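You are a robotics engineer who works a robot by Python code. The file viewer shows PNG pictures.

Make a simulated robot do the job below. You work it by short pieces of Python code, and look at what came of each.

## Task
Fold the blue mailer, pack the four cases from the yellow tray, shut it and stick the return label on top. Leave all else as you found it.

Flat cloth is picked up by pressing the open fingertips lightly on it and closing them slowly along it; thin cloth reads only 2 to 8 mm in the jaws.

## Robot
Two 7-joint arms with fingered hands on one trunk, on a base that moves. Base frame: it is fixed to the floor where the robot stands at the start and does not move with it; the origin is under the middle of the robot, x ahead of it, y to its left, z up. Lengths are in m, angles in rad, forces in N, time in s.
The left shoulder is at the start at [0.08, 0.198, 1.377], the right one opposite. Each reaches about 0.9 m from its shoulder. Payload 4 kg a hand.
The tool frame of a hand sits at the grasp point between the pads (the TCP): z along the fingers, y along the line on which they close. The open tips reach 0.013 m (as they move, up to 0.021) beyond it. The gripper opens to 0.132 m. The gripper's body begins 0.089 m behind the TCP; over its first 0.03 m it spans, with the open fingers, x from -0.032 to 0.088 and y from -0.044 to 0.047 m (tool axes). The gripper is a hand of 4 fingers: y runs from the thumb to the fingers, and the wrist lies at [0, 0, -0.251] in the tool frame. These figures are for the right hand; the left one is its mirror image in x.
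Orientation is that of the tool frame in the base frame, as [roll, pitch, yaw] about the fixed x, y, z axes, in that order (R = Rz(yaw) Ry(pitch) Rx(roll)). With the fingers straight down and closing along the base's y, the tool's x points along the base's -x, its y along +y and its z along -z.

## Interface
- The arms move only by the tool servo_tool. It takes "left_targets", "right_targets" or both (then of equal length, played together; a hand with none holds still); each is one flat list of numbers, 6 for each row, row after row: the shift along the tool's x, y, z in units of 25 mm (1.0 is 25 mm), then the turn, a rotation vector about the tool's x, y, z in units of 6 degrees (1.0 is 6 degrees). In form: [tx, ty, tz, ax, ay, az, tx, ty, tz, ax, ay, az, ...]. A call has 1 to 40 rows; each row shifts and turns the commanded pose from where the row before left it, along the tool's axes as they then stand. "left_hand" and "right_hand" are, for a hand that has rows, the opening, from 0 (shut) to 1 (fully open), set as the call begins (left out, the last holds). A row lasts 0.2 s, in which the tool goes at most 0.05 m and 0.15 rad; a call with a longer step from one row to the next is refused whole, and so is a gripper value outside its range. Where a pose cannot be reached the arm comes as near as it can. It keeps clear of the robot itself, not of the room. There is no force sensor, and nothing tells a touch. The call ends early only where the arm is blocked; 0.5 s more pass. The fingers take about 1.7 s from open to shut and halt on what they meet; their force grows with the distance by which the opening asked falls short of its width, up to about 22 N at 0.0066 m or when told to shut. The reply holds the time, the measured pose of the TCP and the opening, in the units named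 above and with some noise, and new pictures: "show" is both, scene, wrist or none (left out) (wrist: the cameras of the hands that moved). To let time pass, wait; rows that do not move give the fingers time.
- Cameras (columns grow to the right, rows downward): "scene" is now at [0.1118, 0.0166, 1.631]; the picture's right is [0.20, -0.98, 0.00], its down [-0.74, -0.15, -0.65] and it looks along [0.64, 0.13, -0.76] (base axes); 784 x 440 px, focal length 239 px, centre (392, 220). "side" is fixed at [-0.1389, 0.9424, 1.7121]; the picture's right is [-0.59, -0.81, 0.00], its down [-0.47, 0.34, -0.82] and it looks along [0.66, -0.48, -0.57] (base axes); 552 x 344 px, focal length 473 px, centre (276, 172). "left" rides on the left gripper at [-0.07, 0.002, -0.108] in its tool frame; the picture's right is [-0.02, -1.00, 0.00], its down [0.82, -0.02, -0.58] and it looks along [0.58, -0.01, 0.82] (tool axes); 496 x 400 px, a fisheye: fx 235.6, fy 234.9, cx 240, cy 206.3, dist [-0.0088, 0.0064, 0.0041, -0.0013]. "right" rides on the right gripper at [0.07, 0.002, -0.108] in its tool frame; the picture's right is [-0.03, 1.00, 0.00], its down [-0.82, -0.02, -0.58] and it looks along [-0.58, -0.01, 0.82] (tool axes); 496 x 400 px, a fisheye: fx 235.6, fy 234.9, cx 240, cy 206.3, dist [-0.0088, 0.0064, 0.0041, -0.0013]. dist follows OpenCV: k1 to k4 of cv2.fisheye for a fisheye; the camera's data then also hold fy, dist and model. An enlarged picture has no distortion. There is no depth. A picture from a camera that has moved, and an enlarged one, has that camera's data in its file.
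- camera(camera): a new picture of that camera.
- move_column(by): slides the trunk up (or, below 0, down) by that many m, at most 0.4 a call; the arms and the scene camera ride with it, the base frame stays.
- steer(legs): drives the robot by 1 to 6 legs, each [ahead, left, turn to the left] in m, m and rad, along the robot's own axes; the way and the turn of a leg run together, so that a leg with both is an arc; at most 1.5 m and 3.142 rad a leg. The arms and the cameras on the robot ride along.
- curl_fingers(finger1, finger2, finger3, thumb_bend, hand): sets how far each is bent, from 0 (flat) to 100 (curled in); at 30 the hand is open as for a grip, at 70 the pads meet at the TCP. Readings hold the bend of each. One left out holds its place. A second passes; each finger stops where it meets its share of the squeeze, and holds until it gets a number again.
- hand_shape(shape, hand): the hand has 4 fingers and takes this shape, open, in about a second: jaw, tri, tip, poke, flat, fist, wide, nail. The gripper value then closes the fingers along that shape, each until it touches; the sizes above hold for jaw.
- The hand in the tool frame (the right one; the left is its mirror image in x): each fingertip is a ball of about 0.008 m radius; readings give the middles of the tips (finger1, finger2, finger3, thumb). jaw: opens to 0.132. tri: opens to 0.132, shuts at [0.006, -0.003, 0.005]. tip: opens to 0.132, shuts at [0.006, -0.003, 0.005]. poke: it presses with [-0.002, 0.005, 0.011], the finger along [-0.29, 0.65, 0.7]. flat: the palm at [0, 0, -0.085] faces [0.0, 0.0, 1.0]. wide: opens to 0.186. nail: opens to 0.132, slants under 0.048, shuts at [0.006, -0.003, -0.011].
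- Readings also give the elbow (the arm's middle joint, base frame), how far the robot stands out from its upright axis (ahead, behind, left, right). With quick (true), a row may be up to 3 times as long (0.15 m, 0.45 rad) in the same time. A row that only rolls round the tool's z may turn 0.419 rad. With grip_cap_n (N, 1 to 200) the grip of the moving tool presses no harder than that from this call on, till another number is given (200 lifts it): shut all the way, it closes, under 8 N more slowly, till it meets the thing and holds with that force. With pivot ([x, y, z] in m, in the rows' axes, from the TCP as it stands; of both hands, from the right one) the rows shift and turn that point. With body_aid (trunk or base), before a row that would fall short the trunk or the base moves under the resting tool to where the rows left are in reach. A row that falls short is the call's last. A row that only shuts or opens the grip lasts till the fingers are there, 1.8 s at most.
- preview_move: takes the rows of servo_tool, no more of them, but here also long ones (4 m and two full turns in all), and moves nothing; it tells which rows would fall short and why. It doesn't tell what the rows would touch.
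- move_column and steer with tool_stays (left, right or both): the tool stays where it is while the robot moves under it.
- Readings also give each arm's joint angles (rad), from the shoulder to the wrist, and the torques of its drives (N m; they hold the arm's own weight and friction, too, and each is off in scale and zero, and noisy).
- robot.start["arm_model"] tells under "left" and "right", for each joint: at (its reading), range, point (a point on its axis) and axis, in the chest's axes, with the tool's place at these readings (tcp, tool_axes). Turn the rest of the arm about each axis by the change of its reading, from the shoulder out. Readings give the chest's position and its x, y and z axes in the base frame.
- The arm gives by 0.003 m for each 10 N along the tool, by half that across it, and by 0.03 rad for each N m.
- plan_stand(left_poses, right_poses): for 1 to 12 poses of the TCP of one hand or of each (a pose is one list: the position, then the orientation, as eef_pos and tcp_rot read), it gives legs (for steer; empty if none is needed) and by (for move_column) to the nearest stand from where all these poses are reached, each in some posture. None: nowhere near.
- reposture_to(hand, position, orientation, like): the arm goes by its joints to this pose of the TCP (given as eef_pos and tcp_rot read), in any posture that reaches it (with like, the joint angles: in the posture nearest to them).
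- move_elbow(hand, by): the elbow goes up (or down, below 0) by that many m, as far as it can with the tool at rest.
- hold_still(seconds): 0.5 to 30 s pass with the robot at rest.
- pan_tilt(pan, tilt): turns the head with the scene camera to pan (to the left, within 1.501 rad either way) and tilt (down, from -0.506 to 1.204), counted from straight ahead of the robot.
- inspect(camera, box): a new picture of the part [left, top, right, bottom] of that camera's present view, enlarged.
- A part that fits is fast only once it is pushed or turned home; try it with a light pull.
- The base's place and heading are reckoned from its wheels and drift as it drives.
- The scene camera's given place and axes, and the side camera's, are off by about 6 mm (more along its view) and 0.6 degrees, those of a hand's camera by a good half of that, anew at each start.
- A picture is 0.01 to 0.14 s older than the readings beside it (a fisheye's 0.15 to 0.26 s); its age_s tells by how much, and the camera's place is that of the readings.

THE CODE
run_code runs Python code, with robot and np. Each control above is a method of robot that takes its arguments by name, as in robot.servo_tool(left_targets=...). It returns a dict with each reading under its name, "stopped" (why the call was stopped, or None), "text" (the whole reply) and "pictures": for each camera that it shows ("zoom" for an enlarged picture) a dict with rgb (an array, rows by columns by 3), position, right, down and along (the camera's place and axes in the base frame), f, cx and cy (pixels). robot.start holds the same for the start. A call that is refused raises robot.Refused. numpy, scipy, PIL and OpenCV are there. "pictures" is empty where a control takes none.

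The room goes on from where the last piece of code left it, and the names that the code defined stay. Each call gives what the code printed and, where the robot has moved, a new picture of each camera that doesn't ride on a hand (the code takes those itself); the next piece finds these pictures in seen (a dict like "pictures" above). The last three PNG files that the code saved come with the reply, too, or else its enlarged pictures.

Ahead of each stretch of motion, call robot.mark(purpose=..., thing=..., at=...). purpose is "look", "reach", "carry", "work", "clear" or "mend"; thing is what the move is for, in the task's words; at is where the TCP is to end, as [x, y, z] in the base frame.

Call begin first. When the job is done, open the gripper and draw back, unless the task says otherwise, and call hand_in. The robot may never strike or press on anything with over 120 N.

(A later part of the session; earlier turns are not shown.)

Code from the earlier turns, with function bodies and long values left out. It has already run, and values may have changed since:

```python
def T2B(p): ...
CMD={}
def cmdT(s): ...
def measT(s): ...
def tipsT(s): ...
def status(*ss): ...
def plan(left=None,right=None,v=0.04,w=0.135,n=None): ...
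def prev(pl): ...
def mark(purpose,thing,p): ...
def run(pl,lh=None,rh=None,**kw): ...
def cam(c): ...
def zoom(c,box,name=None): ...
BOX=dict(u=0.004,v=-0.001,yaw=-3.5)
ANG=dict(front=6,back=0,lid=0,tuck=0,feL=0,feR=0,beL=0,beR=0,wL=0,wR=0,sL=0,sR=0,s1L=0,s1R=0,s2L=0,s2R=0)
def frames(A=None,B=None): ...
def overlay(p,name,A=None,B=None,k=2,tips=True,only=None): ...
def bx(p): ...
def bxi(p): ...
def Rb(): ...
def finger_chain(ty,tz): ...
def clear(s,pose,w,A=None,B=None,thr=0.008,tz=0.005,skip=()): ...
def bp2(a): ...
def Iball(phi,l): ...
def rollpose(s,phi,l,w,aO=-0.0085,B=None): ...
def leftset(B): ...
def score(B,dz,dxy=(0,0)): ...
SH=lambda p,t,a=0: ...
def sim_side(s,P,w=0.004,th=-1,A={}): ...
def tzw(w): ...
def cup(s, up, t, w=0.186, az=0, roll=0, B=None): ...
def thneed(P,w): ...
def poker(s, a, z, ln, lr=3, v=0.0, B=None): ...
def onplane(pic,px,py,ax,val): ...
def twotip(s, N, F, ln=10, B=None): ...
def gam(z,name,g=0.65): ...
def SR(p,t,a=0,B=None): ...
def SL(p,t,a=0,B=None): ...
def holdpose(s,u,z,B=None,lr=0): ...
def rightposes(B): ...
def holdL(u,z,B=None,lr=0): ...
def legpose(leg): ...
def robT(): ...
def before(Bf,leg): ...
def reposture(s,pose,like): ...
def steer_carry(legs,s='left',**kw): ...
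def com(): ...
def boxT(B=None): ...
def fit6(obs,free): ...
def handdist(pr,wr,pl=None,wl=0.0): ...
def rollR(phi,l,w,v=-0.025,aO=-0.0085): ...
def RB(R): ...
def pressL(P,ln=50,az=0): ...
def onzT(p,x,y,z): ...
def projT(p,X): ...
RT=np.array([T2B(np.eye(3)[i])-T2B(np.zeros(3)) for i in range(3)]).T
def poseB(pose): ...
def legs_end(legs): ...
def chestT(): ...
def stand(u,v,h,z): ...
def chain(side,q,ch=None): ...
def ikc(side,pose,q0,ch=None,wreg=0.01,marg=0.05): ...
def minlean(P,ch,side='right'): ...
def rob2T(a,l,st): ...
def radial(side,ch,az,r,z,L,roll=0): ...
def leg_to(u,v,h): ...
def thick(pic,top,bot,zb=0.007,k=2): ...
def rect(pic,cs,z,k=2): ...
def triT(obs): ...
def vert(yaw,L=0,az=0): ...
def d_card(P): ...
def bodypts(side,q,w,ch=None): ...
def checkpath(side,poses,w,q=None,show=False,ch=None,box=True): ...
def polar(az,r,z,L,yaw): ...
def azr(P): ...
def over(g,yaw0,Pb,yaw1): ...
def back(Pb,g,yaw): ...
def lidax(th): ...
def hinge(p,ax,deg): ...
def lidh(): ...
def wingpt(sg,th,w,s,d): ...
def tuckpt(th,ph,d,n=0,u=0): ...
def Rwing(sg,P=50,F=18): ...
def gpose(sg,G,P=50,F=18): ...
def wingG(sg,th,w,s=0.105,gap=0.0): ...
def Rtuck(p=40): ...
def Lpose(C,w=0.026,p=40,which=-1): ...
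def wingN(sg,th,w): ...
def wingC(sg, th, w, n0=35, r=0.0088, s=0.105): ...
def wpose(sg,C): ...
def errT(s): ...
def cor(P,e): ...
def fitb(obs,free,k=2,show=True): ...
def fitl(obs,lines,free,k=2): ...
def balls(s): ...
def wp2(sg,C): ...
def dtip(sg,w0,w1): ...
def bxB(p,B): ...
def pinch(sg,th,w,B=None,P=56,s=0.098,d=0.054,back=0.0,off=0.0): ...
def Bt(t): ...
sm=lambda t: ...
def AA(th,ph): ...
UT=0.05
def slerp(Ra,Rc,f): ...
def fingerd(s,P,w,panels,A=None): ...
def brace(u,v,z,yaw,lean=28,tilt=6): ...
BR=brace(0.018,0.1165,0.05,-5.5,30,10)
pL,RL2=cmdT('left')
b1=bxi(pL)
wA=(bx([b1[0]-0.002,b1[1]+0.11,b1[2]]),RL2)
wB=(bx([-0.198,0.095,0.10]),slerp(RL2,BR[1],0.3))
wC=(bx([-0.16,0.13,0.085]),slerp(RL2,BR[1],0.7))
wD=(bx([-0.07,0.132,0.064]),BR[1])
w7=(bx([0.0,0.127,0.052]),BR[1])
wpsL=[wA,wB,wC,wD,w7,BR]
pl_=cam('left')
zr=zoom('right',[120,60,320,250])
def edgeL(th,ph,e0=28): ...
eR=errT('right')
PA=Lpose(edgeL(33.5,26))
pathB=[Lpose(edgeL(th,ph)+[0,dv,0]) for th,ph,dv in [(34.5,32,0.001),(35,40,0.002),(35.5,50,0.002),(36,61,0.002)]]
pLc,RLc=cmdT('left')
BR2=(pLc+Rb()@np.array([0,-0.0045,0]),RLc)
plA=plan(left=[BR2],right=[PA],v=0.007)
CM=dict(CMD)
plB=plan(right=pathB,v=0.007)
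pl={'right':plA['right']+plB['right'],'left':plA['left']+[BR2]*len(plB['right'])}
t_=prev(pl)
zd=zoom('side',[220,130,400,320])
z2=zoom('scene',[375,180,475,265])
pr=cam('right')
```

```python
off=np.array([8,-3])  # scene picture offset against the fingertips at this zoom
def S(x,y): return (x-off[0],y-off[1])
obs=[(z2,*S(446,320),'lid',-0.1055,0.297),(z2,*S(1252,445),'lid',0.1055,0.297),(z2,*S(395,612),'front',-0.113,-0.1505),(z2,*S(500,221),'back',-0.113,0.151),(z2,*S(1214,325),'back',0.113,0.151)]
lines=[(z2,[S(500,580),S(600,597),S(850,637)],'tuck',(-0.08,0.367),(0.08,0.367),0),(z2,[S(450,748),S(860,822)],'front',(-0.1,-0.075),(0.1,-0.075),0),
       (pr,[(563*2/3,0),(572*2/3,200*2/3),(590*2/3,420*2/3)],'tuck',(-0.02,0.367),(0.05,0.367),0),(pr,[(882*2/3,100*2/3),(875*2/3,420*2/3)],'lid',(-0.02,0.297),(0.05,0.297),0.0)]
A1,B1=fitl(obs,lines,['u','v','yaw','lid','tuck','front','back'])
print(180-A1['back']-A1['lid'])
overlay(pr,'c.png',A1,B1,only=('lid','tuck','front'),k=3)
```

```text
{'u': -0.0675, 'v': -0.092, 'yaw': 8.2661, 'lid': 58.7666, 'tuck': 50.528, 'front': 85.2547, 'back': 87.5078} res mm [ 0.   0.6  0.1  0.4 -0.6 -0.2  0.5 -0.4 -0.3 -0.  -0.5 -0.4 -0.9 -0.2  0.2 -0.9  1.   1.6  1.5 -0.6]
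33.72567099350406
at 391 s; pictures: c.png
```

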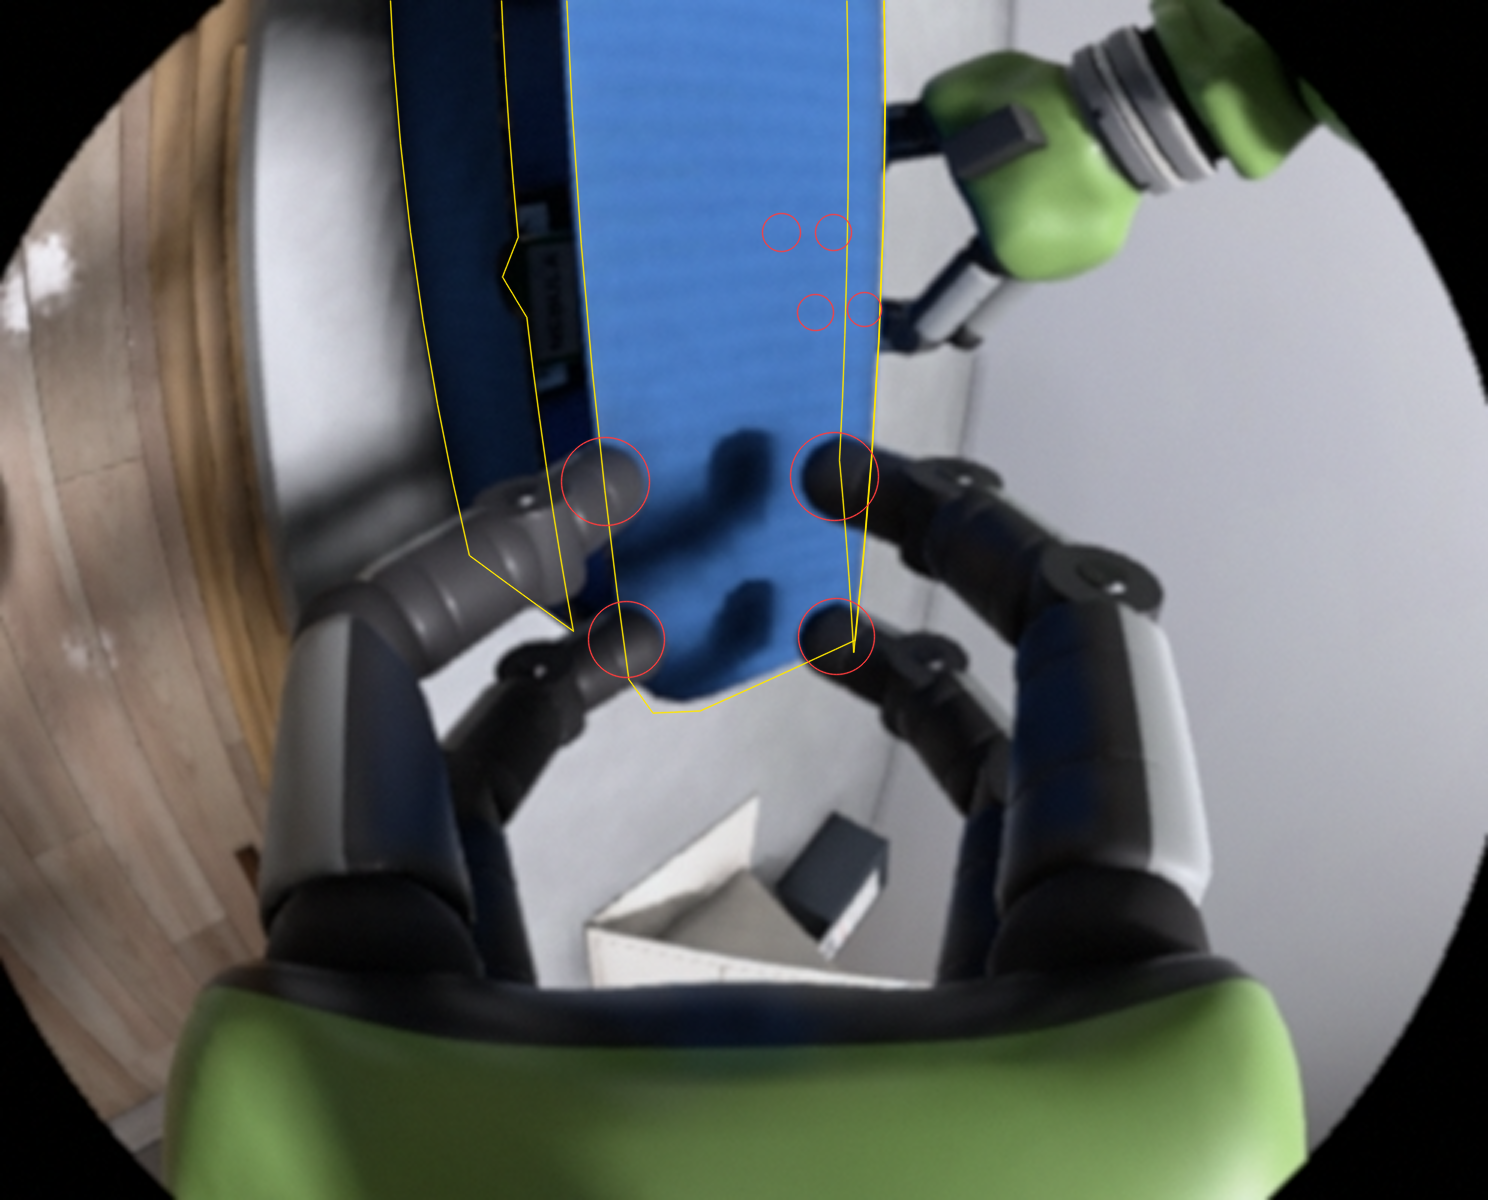

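```python
BOX.update(u=-0.0675,v=-0.0925,yaw=8.2); ANG.update(back=87.2,front=85.5); ANG.update(AA(33.7,52))
def tuckcoord(p,th,ph):
    c2,m2=lidax(th-ph); x=p-tuckpt(th,ph,0,0,p[0]); return x@c2,-x@m2
T_=[bxi(t) for t in tipsT('right')]; print([np.round(tuckcoord(t,33.7,52),4) for t in T_])
print(np.round(bxi(cmdT('right')[0]),4), np.round(bxi(Lpose(edgeL(33.7,52))[0]),4))
pathC=[Lpose(edgeL(th,ph)+[0,0.0015,0]) for th,ph in [(34.5,62),(35,73),(35,84)]]
Ub=bxi(pathC[-1][0]+pathC[-1][1]@np.array([0,0.021,0.005])); print('U at',tuckcoord(Ub-[0,0.0015,0],35,84))
dU=tuckcoord(Ub-[0,0.0015,0],35,84)[0]
def Upose(th,ph,dv,d=None): return Lpose(tuckpt(th,ph,(d or dU)-0.008*np.radians(ph-th-50),0.0093,UT)+[0,dv,0],which=1)
pathC+=[Upose(34,93,0.004),Upose(32,102,0.005)]
for P,(th,ph) in zip(pathC,[(34.5,62),(35,73),(35,84),(34,93),(32,102)]):
    print(np.round(bxi(P[0]),4),clear('right',P,0.026,AA(th,ph),thr=0.012),handdist(P,0.026,None,0.028))
pl=plan(right=pathC,v=0.007); t_=prev(pl); print(len(pl['right']),t_[:30]); assert t_.startswith('every')
mark('work','tuck flap of the blue mailer',pathC[-1][0])
r=run(pl); status()
ANG.update(AA(32,102))
zd=zoom('side',[250,200,380,310]); gam(zd,'b.png',0.55)
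z2=zoom('scene',[375,180,475,265]); overlay(z2,'a.png',only=('lid','tuck','front'))
pr=cam('right'); overlay(pr,'c.png',only=('lid','tuck','front'),k=3)
```

```text
[array([0.0345, 0.027 ]), array([0.0332, 0.0294]), array([0.0704, 0.0058]), array([0.0702, 0.0042])]
[ 0.0492 -0.0999  0.1596] [ 0.05   -0.1039  0.1624]
U at (np.float64(0.025074243660081118), np.float64(0.01003300107036591))
[ 0.05   -0.0969  0.1538] {'tuck': ('cam-tip', -2)} (128, 'cam+tip', 'block')
[ 0.05   -0.0895  0.144 ] {'tuck': ('cam-tip', -2)} (121, 'cam+tip', 'block')
[ 0.05   -0.0807  0.1344] {'tuck': ('cam-tip', -3)} (114, 'cam+tip', 'block')
[ 0.05   -0.0759  0.1291] {'lid': ('far+f2', 10), 'tuck': ('cam+tip', -5)} (110, 'cam+f2', 'block')
[ 0.05   -0.0738  0.1226] {'lid': ('cam+f2', 5), 'tuck': ('cam+tip', -6)} (109, 'cam+f2', 'block')
8 every row is in reach
right fi
t 393.3 stopped None
left p [-0.0633  0.0176  0.0584] err mm [1.  1.2 0.4] rot err deg [0.1 0.1 0.1] w 0.0286 wide [62.0, 62.0, 61.0, 61.0]
  q [-0.152, 0.833, 0.648, 0.106, 1.018, -1.663, 2.115] tq [-0.76, 11.22, 10.66, 5.73, 1.07, -0.36, -0.17]
  tips [[-0.0822, 0.0355, 0.0464], [-0.0781, -0.0006, 0.0404], [-0.0392, 0.0026, 0.0619], [-0.0443, 0.0383, 0.0676]]
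right p [-0.0079 -0.1599  0.134 ] err mm [-0.4 -1.5  3.4] rot err deg [ 0.4  0.2 -0.1] w 0.0256 jaw [63.0, 63.0, 62.0, 63.0]
  q [-0.548, -0.73, 1.332, 1.557, 0.066, -1.649, 0.963] tq [0.99, 5.11, 8.24, 6.4, -0.53, 0.39, -0.01]
  tips [[-0.0278, -0.1468, 0.1463], [0.0077, -0.142, 0.1469], [0.0111, -0.1667, 0.1138], [-0.025, -0.1721, 0.1146]]
at 393 s; pictures: scene, side, b.png, a.png, c.png
```

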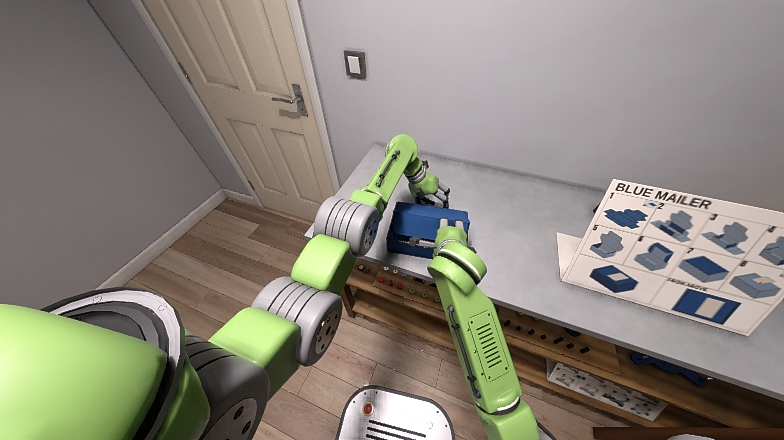

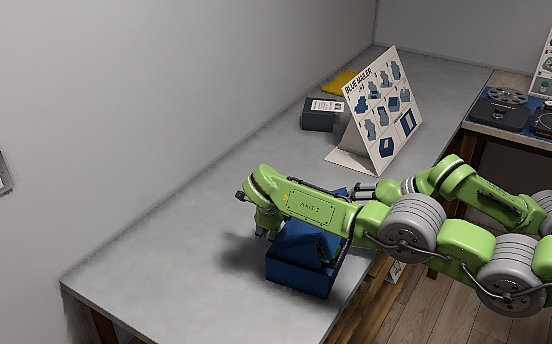

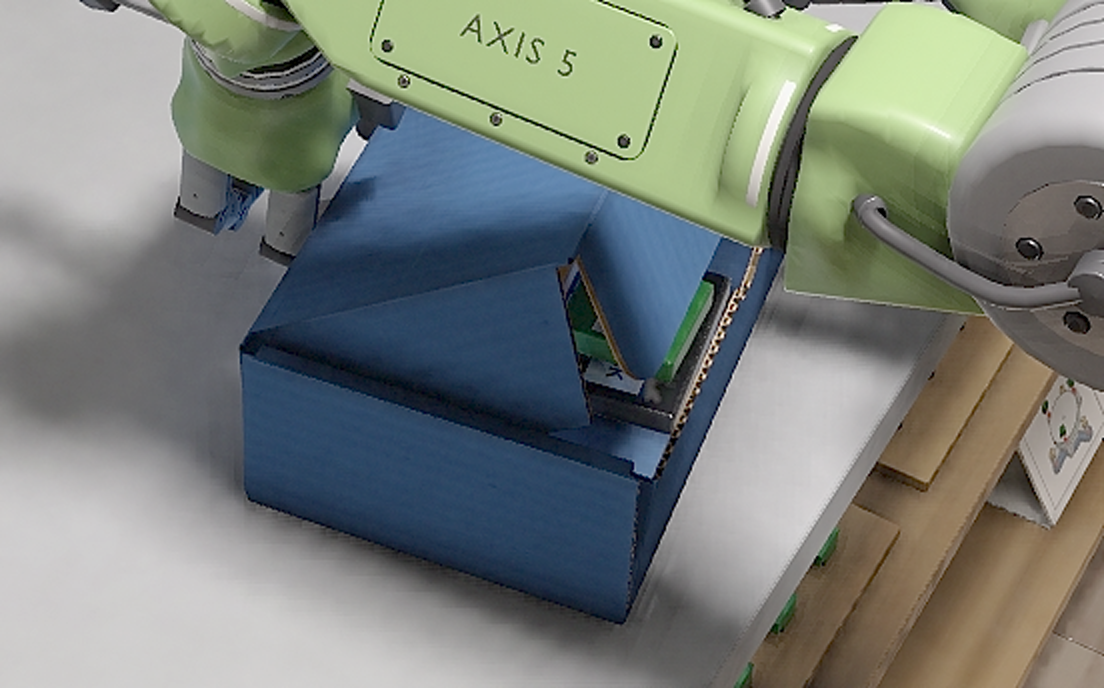

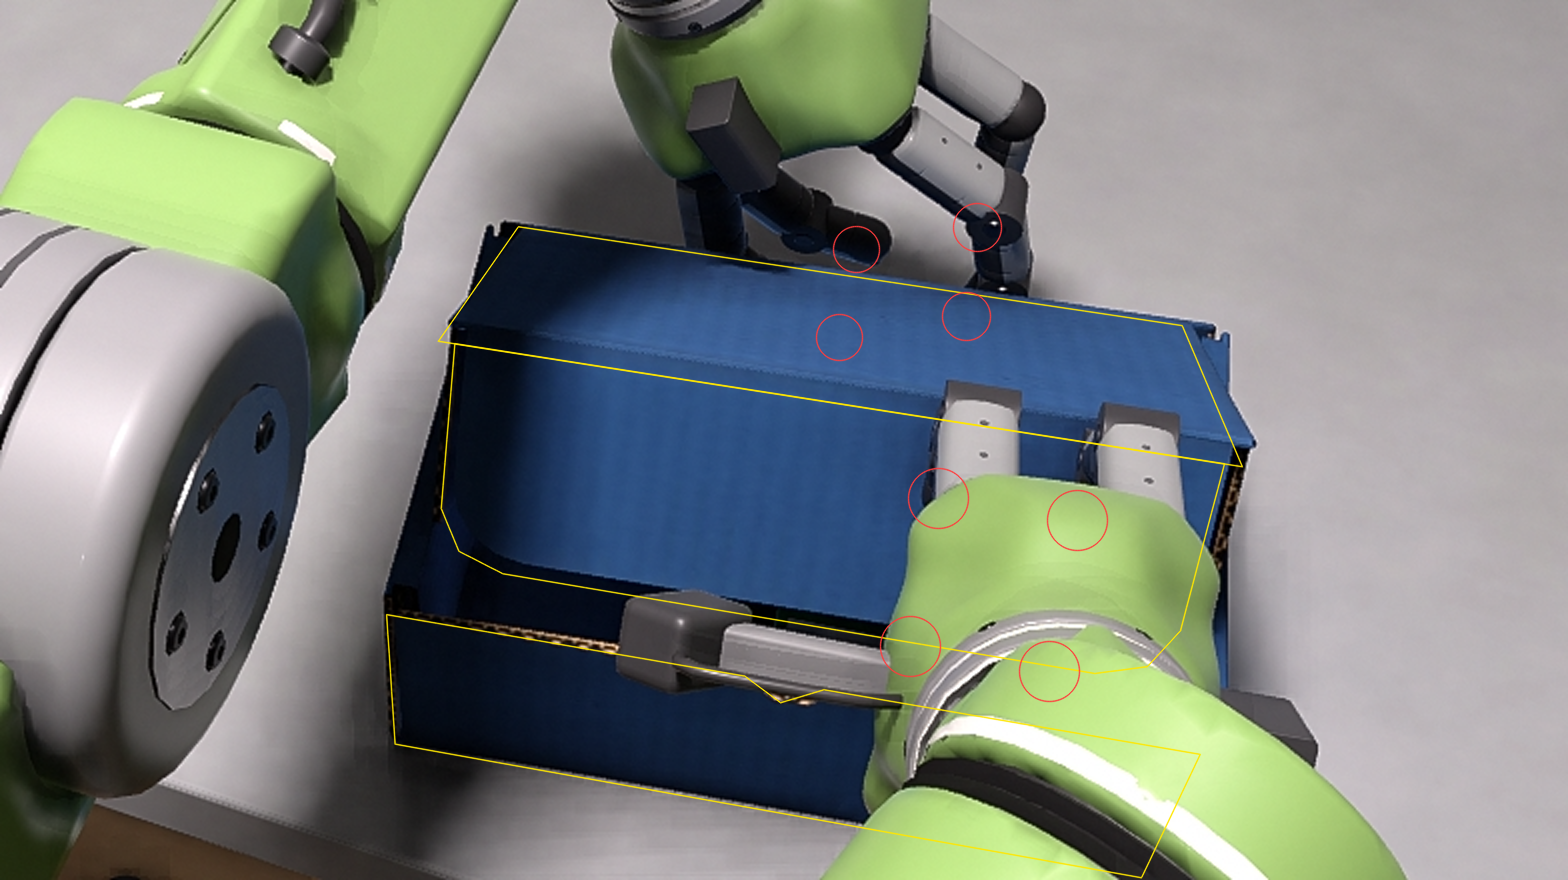

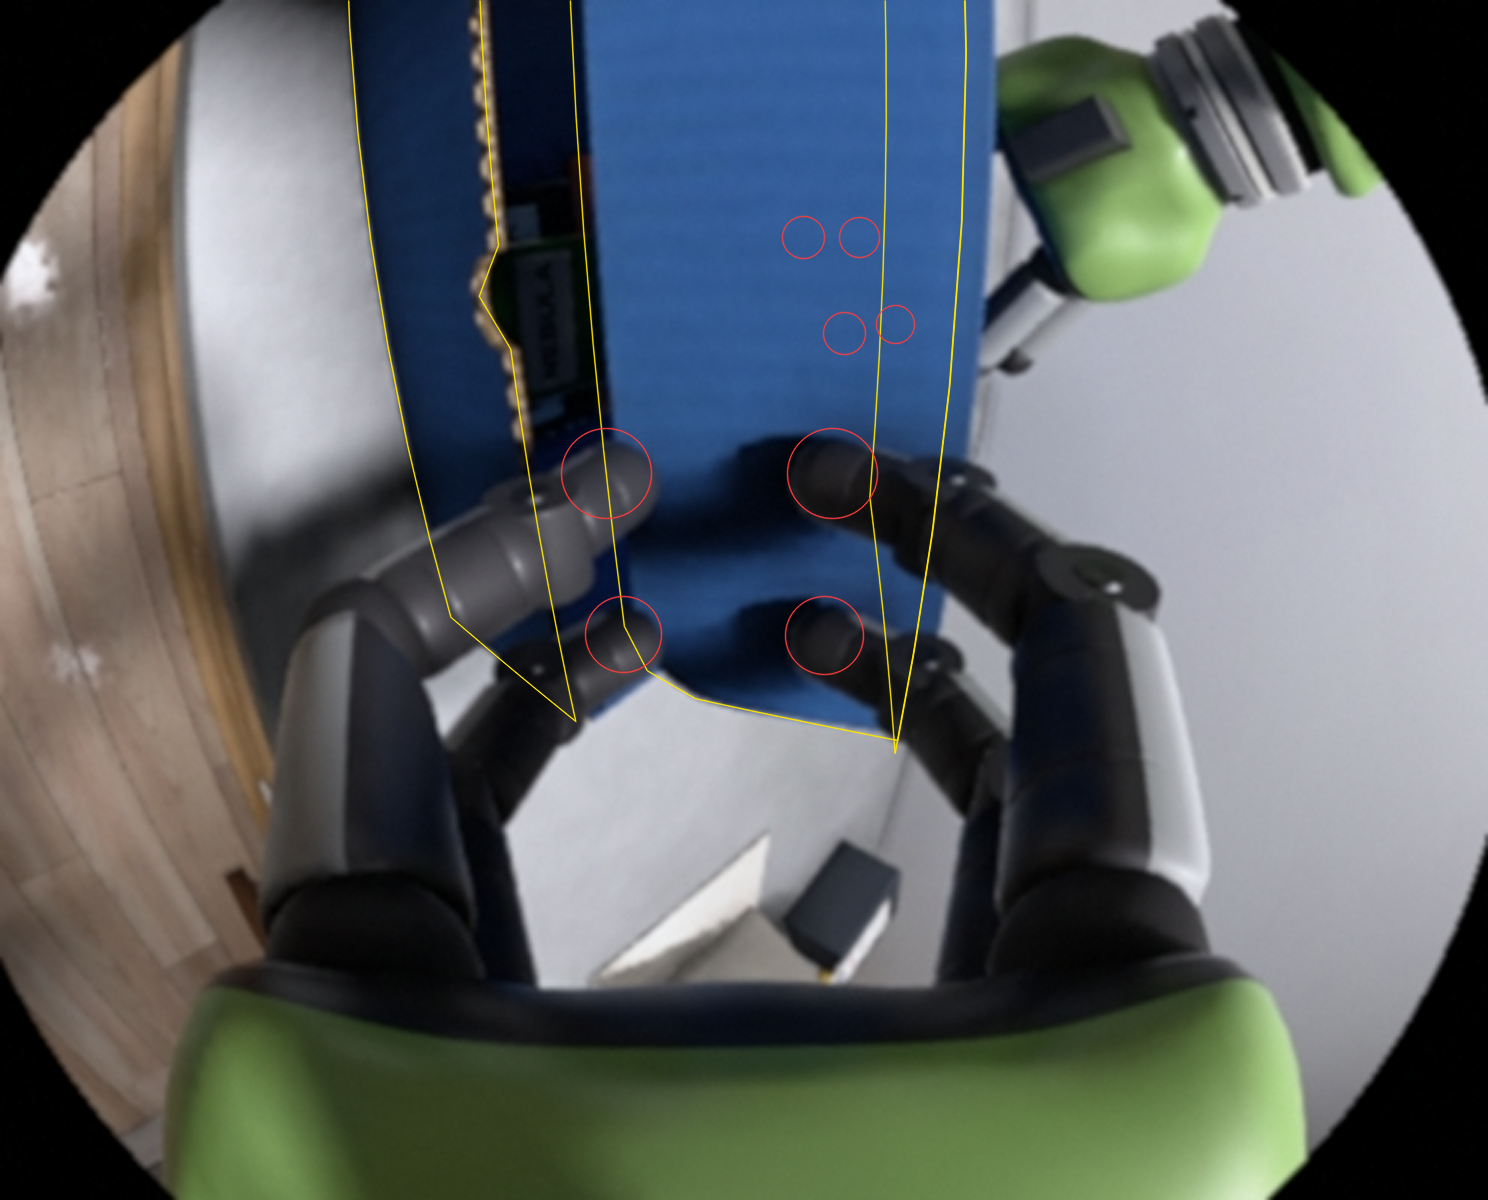

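```python
obs=[(z2,*S(450,322),'lid',-0.1055,0.297),(z2,*S(1254,445),'lid',0.1055,0.297),(z2,*S(397,613),'front',-0.113,-0.1505),(z2,*S(503,223),'back',-0.113,0.151),(z2,*S(1214,326),'back',0.113,0.151)]
k3=lambda x,y:(x*2/3,y*2/3)
lines=[(z2,[S(530,564),S(640,584),S(860,621)],'tuck',(-0.08,0.367),(0.08,0.367),0),(z2,[S(450,750),S(860,823)],'front',(-0.1,-0.075),(0.1,-0.075),0),
       (pr,[k3(585,30),k3(594,200),k3(610,420)],'tuck',(-0.02,0.367),(0.05,0.367),0),(pr,[k3(995,100),k3(970,420)],'lid',(-0.02,0.297),(0.05,0.297),0.0),(pr,[k3(482,60),k3(520,420)],'front',(-0.04,-0.1505),(0.04,-0.1505),0)]
A1,B1=fitl(obs,lines,['u','v','yaw','lid','tuck','front','back'])
th1=180-A1['back']-A1['lid']; print(th1)
F=frames(A1,B1); Mi=np.linalg.inv(F['base'])
print('tip',(Mi@F['tuck']@[0,0.367,0,1])[:3],'wall top',(Mi@F['front']@[0,-0.1505,0,1])[:3])
BOX.update(B1); ANG.update(A1)
T_=[bxi(t) for t in tipsT('right')]; print([np.round(tuckcoord(t,th1,A1['tuck']),4) for t in T_]); print(np.round(T_,4))
overlay(zd,'b.png',only=('lid','tuck','front','sL'))
```

```text
{'u': -0.0672, 'v': -0.0926, 'yaw': 8.3344, 'lid': 58.673, 'tuck': 101.1259, 'front': 85.5866, 'back': 87.4278} res mm [-0.3  0.1  0.3  0.3 -0.4 -0.2  0.  -0.5  0.2  0.1 -0.4  0.1  0.2 -0.1  0.1 -0.9  0.3  0.9  1.  -0.7 -0.5  0.5]
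33.899245363135655
tip [ 0.     -0.0699  0.0928] wall top [ 0.     -0.0808  0.0753]
[array([0.0239, 0.0078]), array([0.0235, 0.0085]), array([0.0637, 0.0187]), array([0.063 , 0.0191])]
[[ 0.0311 -0.0593  0.1383]
 [ 0.0669 -0.0597  0.1389]
 [ 0.0668 -0.0847  0.1058]
 [ 0.0303 -0.0847  0.1066]]
at 393 s; pictures: b.png
```

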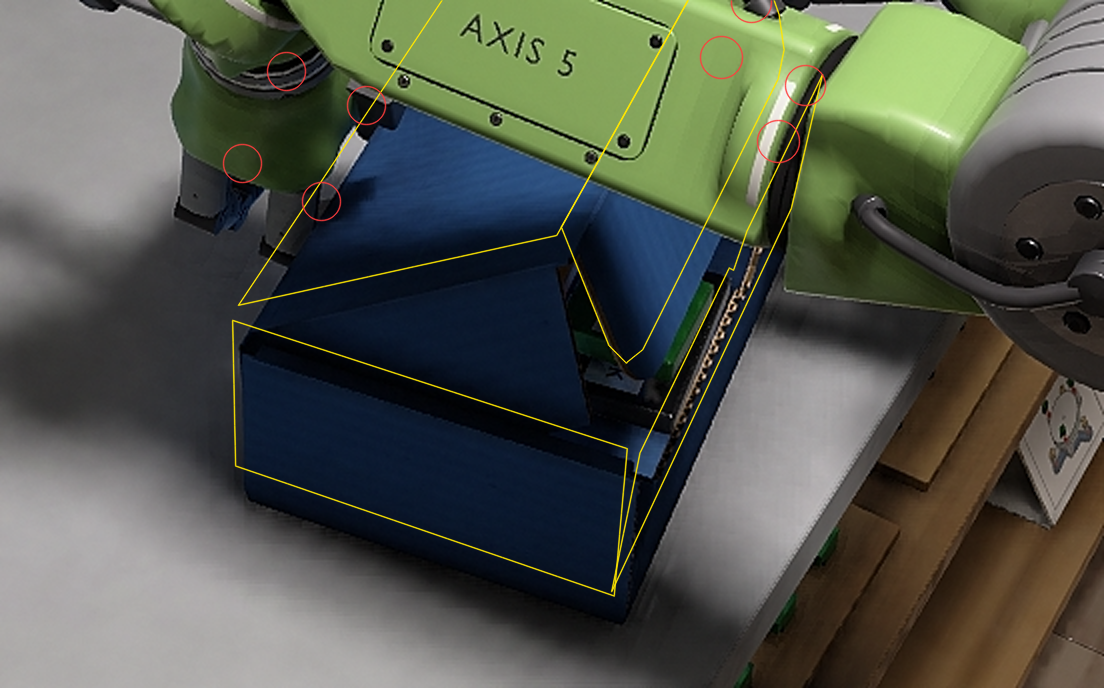

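```python
ph1=A1['tuck']; p0,R0c=cmdT('right')
U0=tuckpt(th1,ph1,0.0237,0.0082,0)
def low(th,ph=ph1,dz=0,dd=0): return (p0+Rb()@(tuckpt(th,ph,0.0237+dd,0.0082,0)-U0+[0,0,dz]),R0c)
pathD=[low(30),low(26,ph1+0.5),low(22.5,ph1),low(19,ph1-2)]
for P,(th,ph) in zip(pathD,[(30,101),(26,101),(22.5,101),(19,99)]):
    print(np.round(bxi(P[0]),4),clear('right',(P[0]+errT('right'),P[1]),0.026,AA(th,ph),thr=0.012))
pl=plan(right=pathD,v=0.007); t_=prev(pl); print(len(pl['right']),t_[:30]); assert t_.startswith('every')
mark('work','lid of the blue mailer',pathD[-1][0])
r=run(pl); status('right')
ANG.update(AA(19,99))
zd=zoom('side',[250,200,380,310]); gam(zd,'b.png',0.55)
z2=zoom('scene',[375,180,475,265]); overlay(z2,'a.png',only=('lid','tuck','front'))
pr=cam('right'); overlay(pr,'c.png',only=('lid','tuck','front'),k=3)
```

```text
[ 0.0495 -0.0777  0.1131] {'lid': ('cam+f2', 7), 'tuck': ('cam+tip', -4)}
[ 0.0495 -0.0809  0.103 ] {'front': ('cam-tip', 7), 'lid': ('cam+f2', 6), 'tuck': ('cam+tip', -4)}
[ 0.0495 -0.0834  0.0942] {'front': ('cam-tip', 3), 'lid': ('cam+f2', 4), 'tuck': ('cam+tip', -4)}
[ 0.0495 -0.086   0.0855] {'front': ('cam-tip', 6), 'lid': ('cam+f2', 4), 'tuck': ('cam+tip', -4)}
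7 every row is in reach
right fi
t 395.2 stopped None
right p [-0.0048 -0.1705  0.0962] err mm [0.9 0.1 2.7] rot err deg [ 0.2  0.1 -0. ] w 0.0257 jaw [62.0, 62.0, 62.0, 63.0]
  q [-0.567, -0.777, 1.253, 1.583, 0.002, -1.543, 0.979] tq [0.17, 5.59, 9.35, 7.56, -0.37, 0.38, -0.04]
  tips [[-0.0248, -0.155, 0.1097], [0.0098, -0.1494, 0.1099], [0.0142, -0.1773, 0.0761], [-0.0219, -0.1827, 0.0768]]
at 395 s; pictures: scene, side, b.png, a.png, c.png
```

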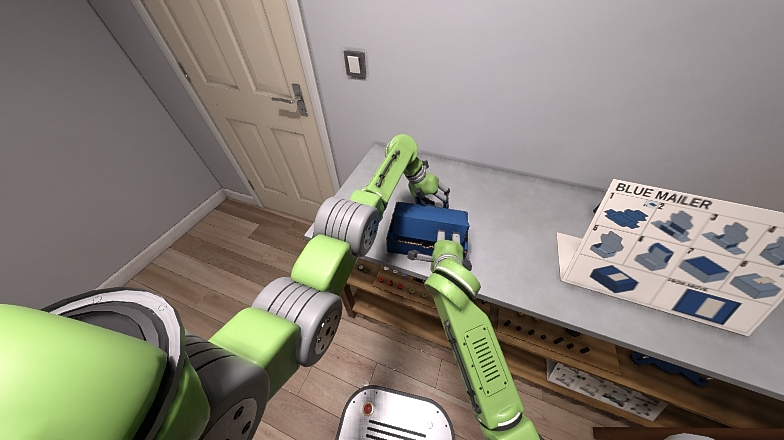

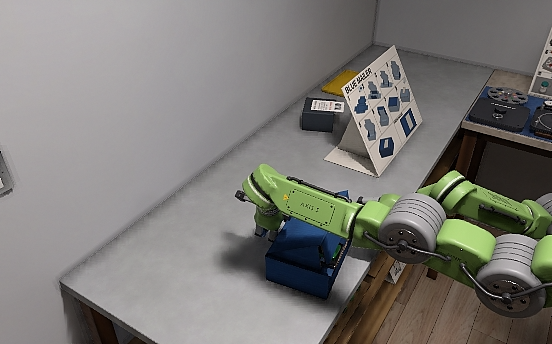

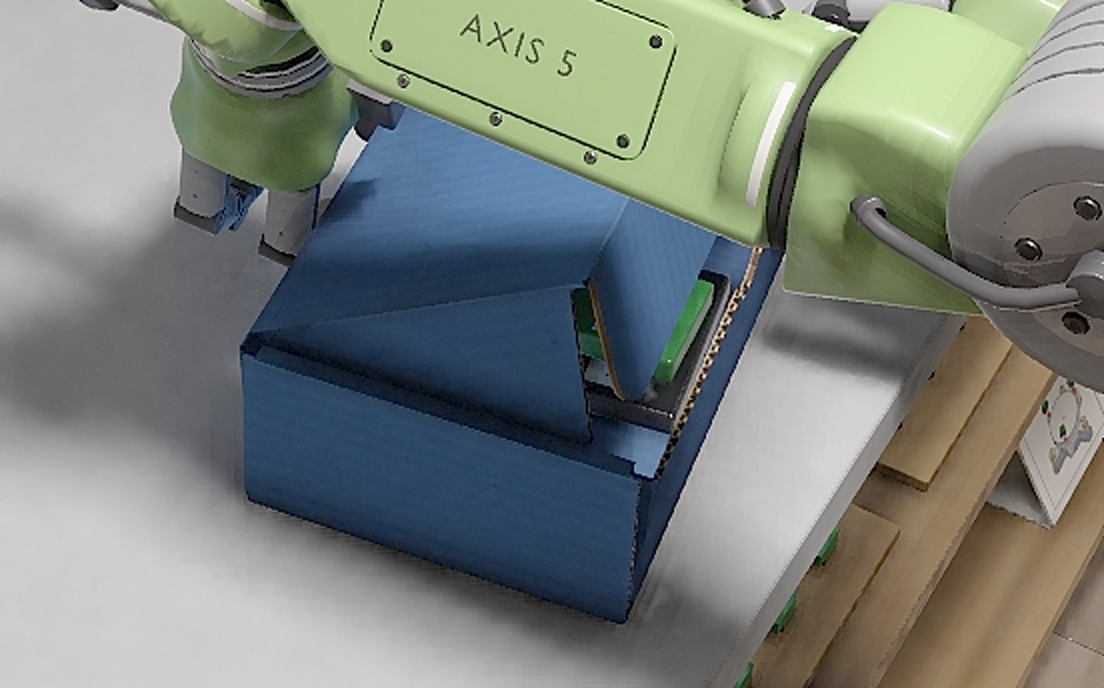

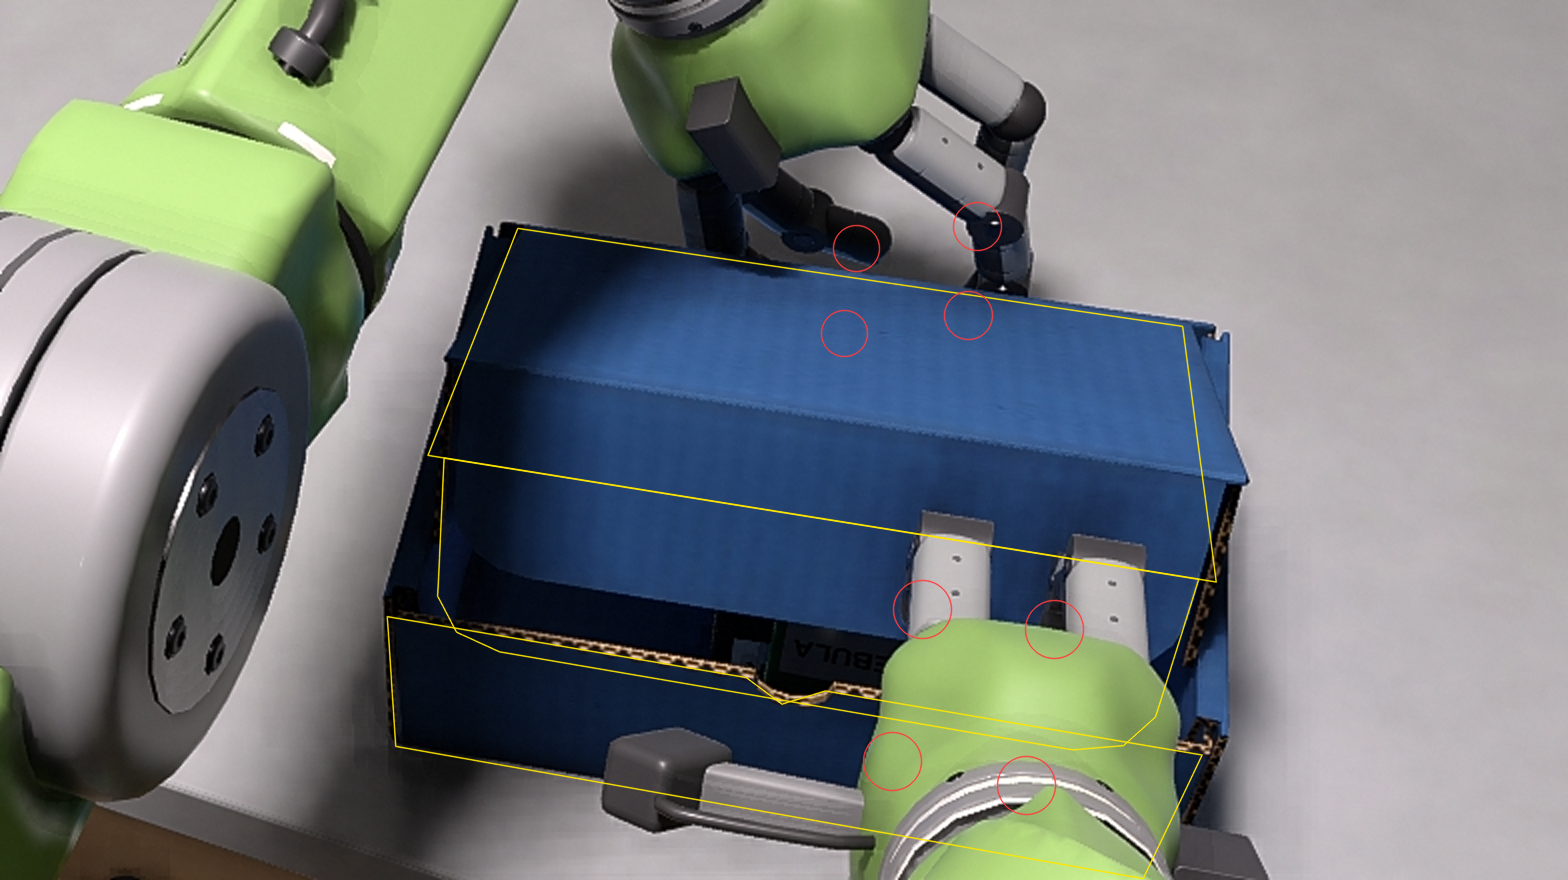

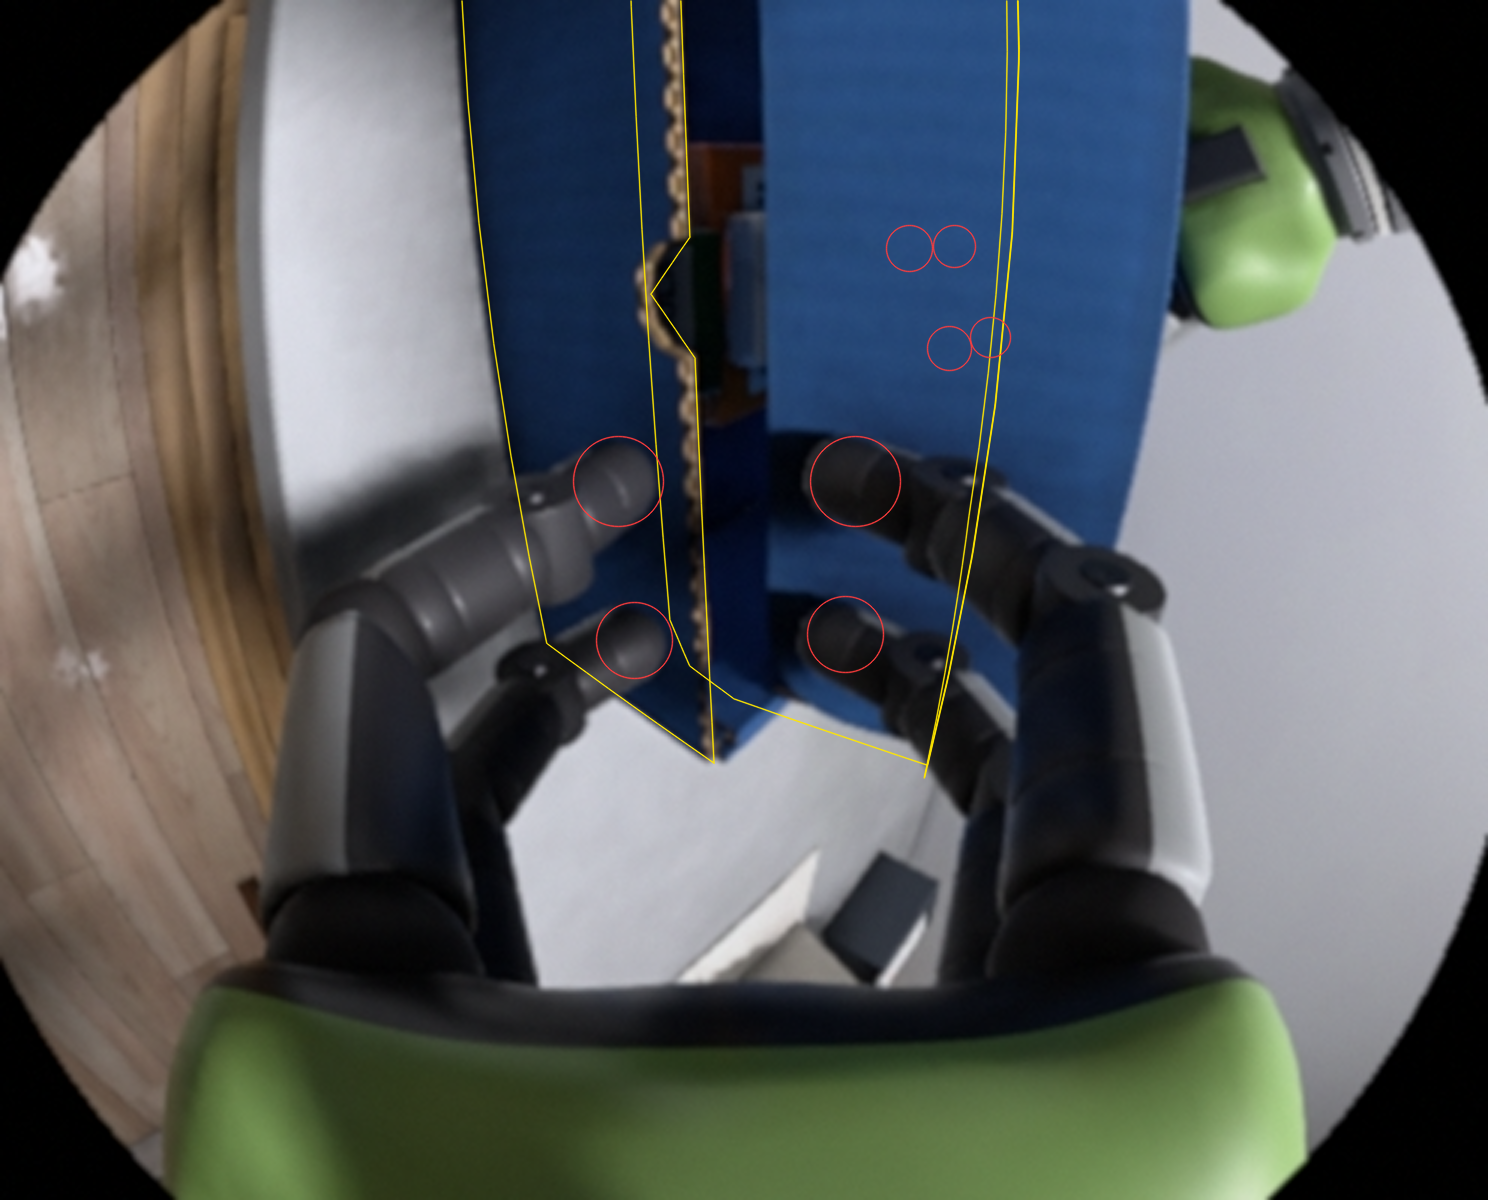

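```python
ANG.update(AA(30,110))
obs=[(z2,*S(445,358),'lid',-0.1055,0.297),(z2,*S(1249,481),'lid',0.1055,0.297),(z2,*S(397,613),'front',-0.113,-0.1505),(z2,*S(503,224),'back',-0.113,0.151),(z2,*S(1214,326),'back',0.113,0.151)]
lines=[(z2,[S(560,582),S(720,609),S(890,637)],'tuck',(-0.08,0.367),(0.08,0.367),0),(z2,[S(450,750),S(800,812)],'front',(-0.1,-0.075),(0.1,-0.075),0),
       (pr,[k3(760,30),k3(765,200),k3(769,420)],'tuck',(-0.02,0.367),(0.05,0.367),0),(pr,[k3(1187,100),k3(1140,420)],'lid',(-0.02,0.297),(0.05,0.297),0.0),(pr,[k3(672,60),k3(690,420)],'front',(-0.04,-0.1505),(0.04,-0.1505),0)]
A1,B1=fitl(obs,lines,['u','v','yaw','lid','tuck','front','back'])
th1=180-A1['back']-A1['lid']; ph1=A1['tuck']; print(th1)
F=frames(A1,B1); Mi=np.linalg.inv(F['base'])
print('tip',(Mi@F['tuck']@[0,0.367,0,1])[:3],'wall top',(Mi@F['front']@[0,-0.1505,0,1])[:3],'crease',(Mi@F['lid']@[0,0.297,0,1])[:3])
BOX.update(B1); ANG.update(A1)
T_=[bxi(t) for t in tipsT('right')]; print([np.round(tuckcoord(t,th1,A1['tuck']),4) for t in T_]); print(np.round(T_,4))
pm,Rm=measT('right'); ch=finger_chain(0.021,0.005)
for sy in (1,-1): print([np.round(bxi(pm+Rm@np.array([0,sy*a,b]))[1:],4).tolist() for a,b in ch])
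zr=zoom('right',[190,90,400,290]); gam(zr,'a.png',0.55)
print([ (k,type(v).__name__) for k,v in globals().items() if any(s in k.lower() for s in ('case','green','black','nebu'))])
```

```text
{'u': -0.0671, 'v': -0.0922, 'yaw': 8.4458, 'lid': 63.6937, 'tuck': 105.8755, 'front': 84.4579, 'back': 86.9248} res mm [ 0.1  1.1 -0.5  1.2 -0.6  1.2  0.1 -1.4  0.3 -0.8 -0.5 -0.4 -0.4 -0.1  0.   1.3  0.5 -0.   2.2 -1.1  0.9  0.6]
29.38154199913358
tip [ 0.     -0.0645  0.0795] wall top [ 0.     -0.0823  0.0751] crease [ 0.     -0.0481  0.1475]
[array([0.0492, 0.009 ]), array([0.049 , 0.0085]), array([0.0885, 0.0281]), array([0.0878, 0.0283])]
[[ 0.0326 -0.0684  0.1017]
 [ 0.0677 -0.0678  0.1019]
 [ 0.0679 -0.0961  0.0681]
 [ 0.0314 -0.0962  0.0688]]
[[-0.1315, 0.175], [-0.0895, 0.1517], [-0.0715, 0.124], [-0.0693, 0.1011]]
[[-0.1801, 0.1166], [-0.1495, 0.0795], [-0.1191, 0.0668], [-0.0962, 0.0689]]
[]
at 395 s; pictures: a.png
```

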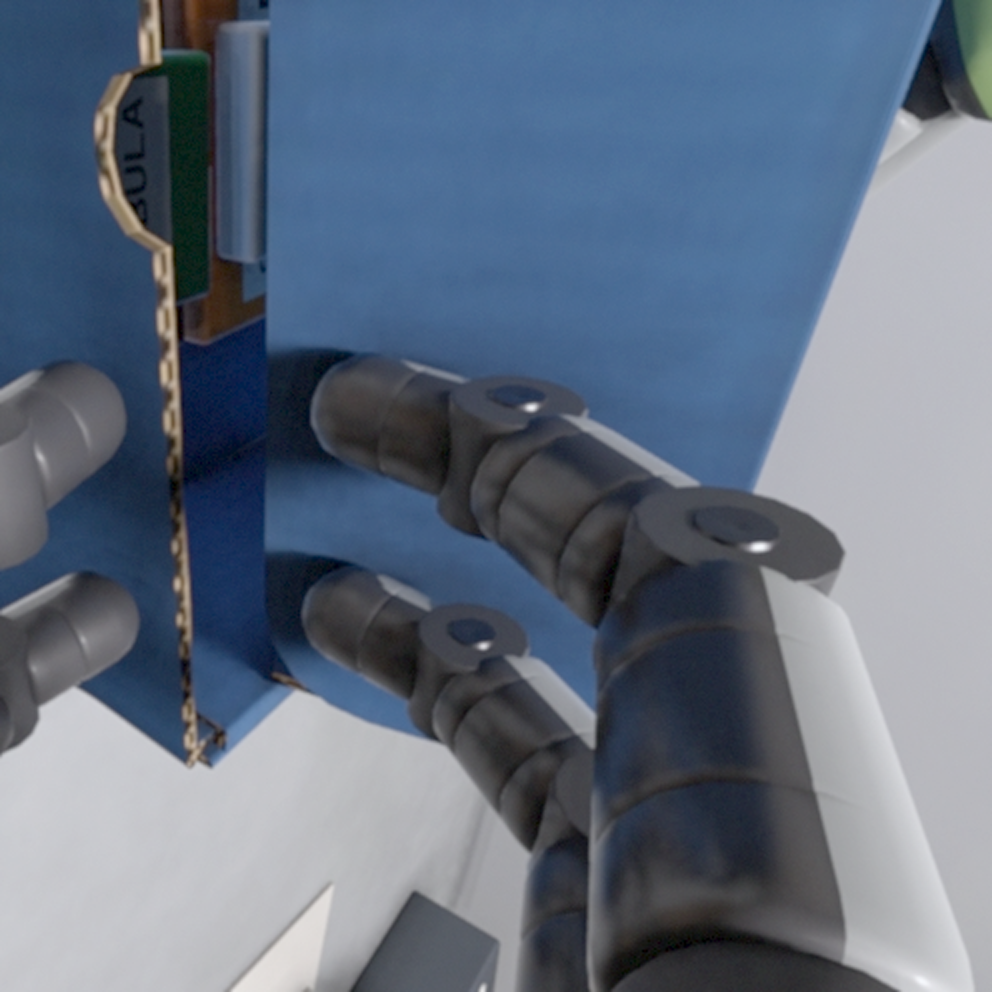

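```python
p0,R0c=cmdT('right')
PS=(p0+Rb()@np.array([0,-0.002,-0.0275]),R0c)
print(clear('right',(PS[0]+errT('right'),PS[1]),0.026,thr=0.012))
pl=plan(right=[PS],v=0.008); t_=prev(pl); print(len(pl['right']),t_[:30]); assert t_.startswith('every')
mark('work','tuck flap of the blue mailer',PS[0])
r=run(pl); status('right'); print(np.round([bxi(t) for t in tipsT('right')],4))
zd=zoom('side',[250,200,380,310]); gam(zd,'b.png',0.55)
z2=zoom('scene',[375,180,475,265]); overlay(z2,'a.png',only=('lid','tuck','front'))
zr=zoom('right',[170,70,400,290]); gam(zr,'c.png',0.55)
```

```text
{'front': ('far+tip', 3), 'tuck': ('cam+f2', -3)}
5 every row is in reach
right fi
t 396.8 stopped None
right p [-0.0065 -0.1724  0.0666] err mm [-1.1  0.1  0.6] rot err deg [0.2 0.1 0.1] w 0.0253 jaw [62.0, 62.0, 62.0, 63.0]
  q [-0.572, -0.78, 1.194, 1.569, -0.044, -1.459, 0.986] tq [-0.59, 5.22, 9.59, 8.57, -0.67, 0.39, 0.09]
  tips [[-0.0277, -0.1576, 0.0791], [0.0087, -0.1521, 0.0794], [0.0125, -0.1792, 0.0465], [-0.0236, -0.1846, 0.0472]]
[[ 0.0293 -0.0705  0.0711]
 [ 0.0661 -0.0704  0.0714]
 [ 0.0659 -0.0977  0.0385]
 [ 0.0294 -0.0978  0.0392]]
at 397 s; pictures: scene, side, b.png, a.png, c.png
```

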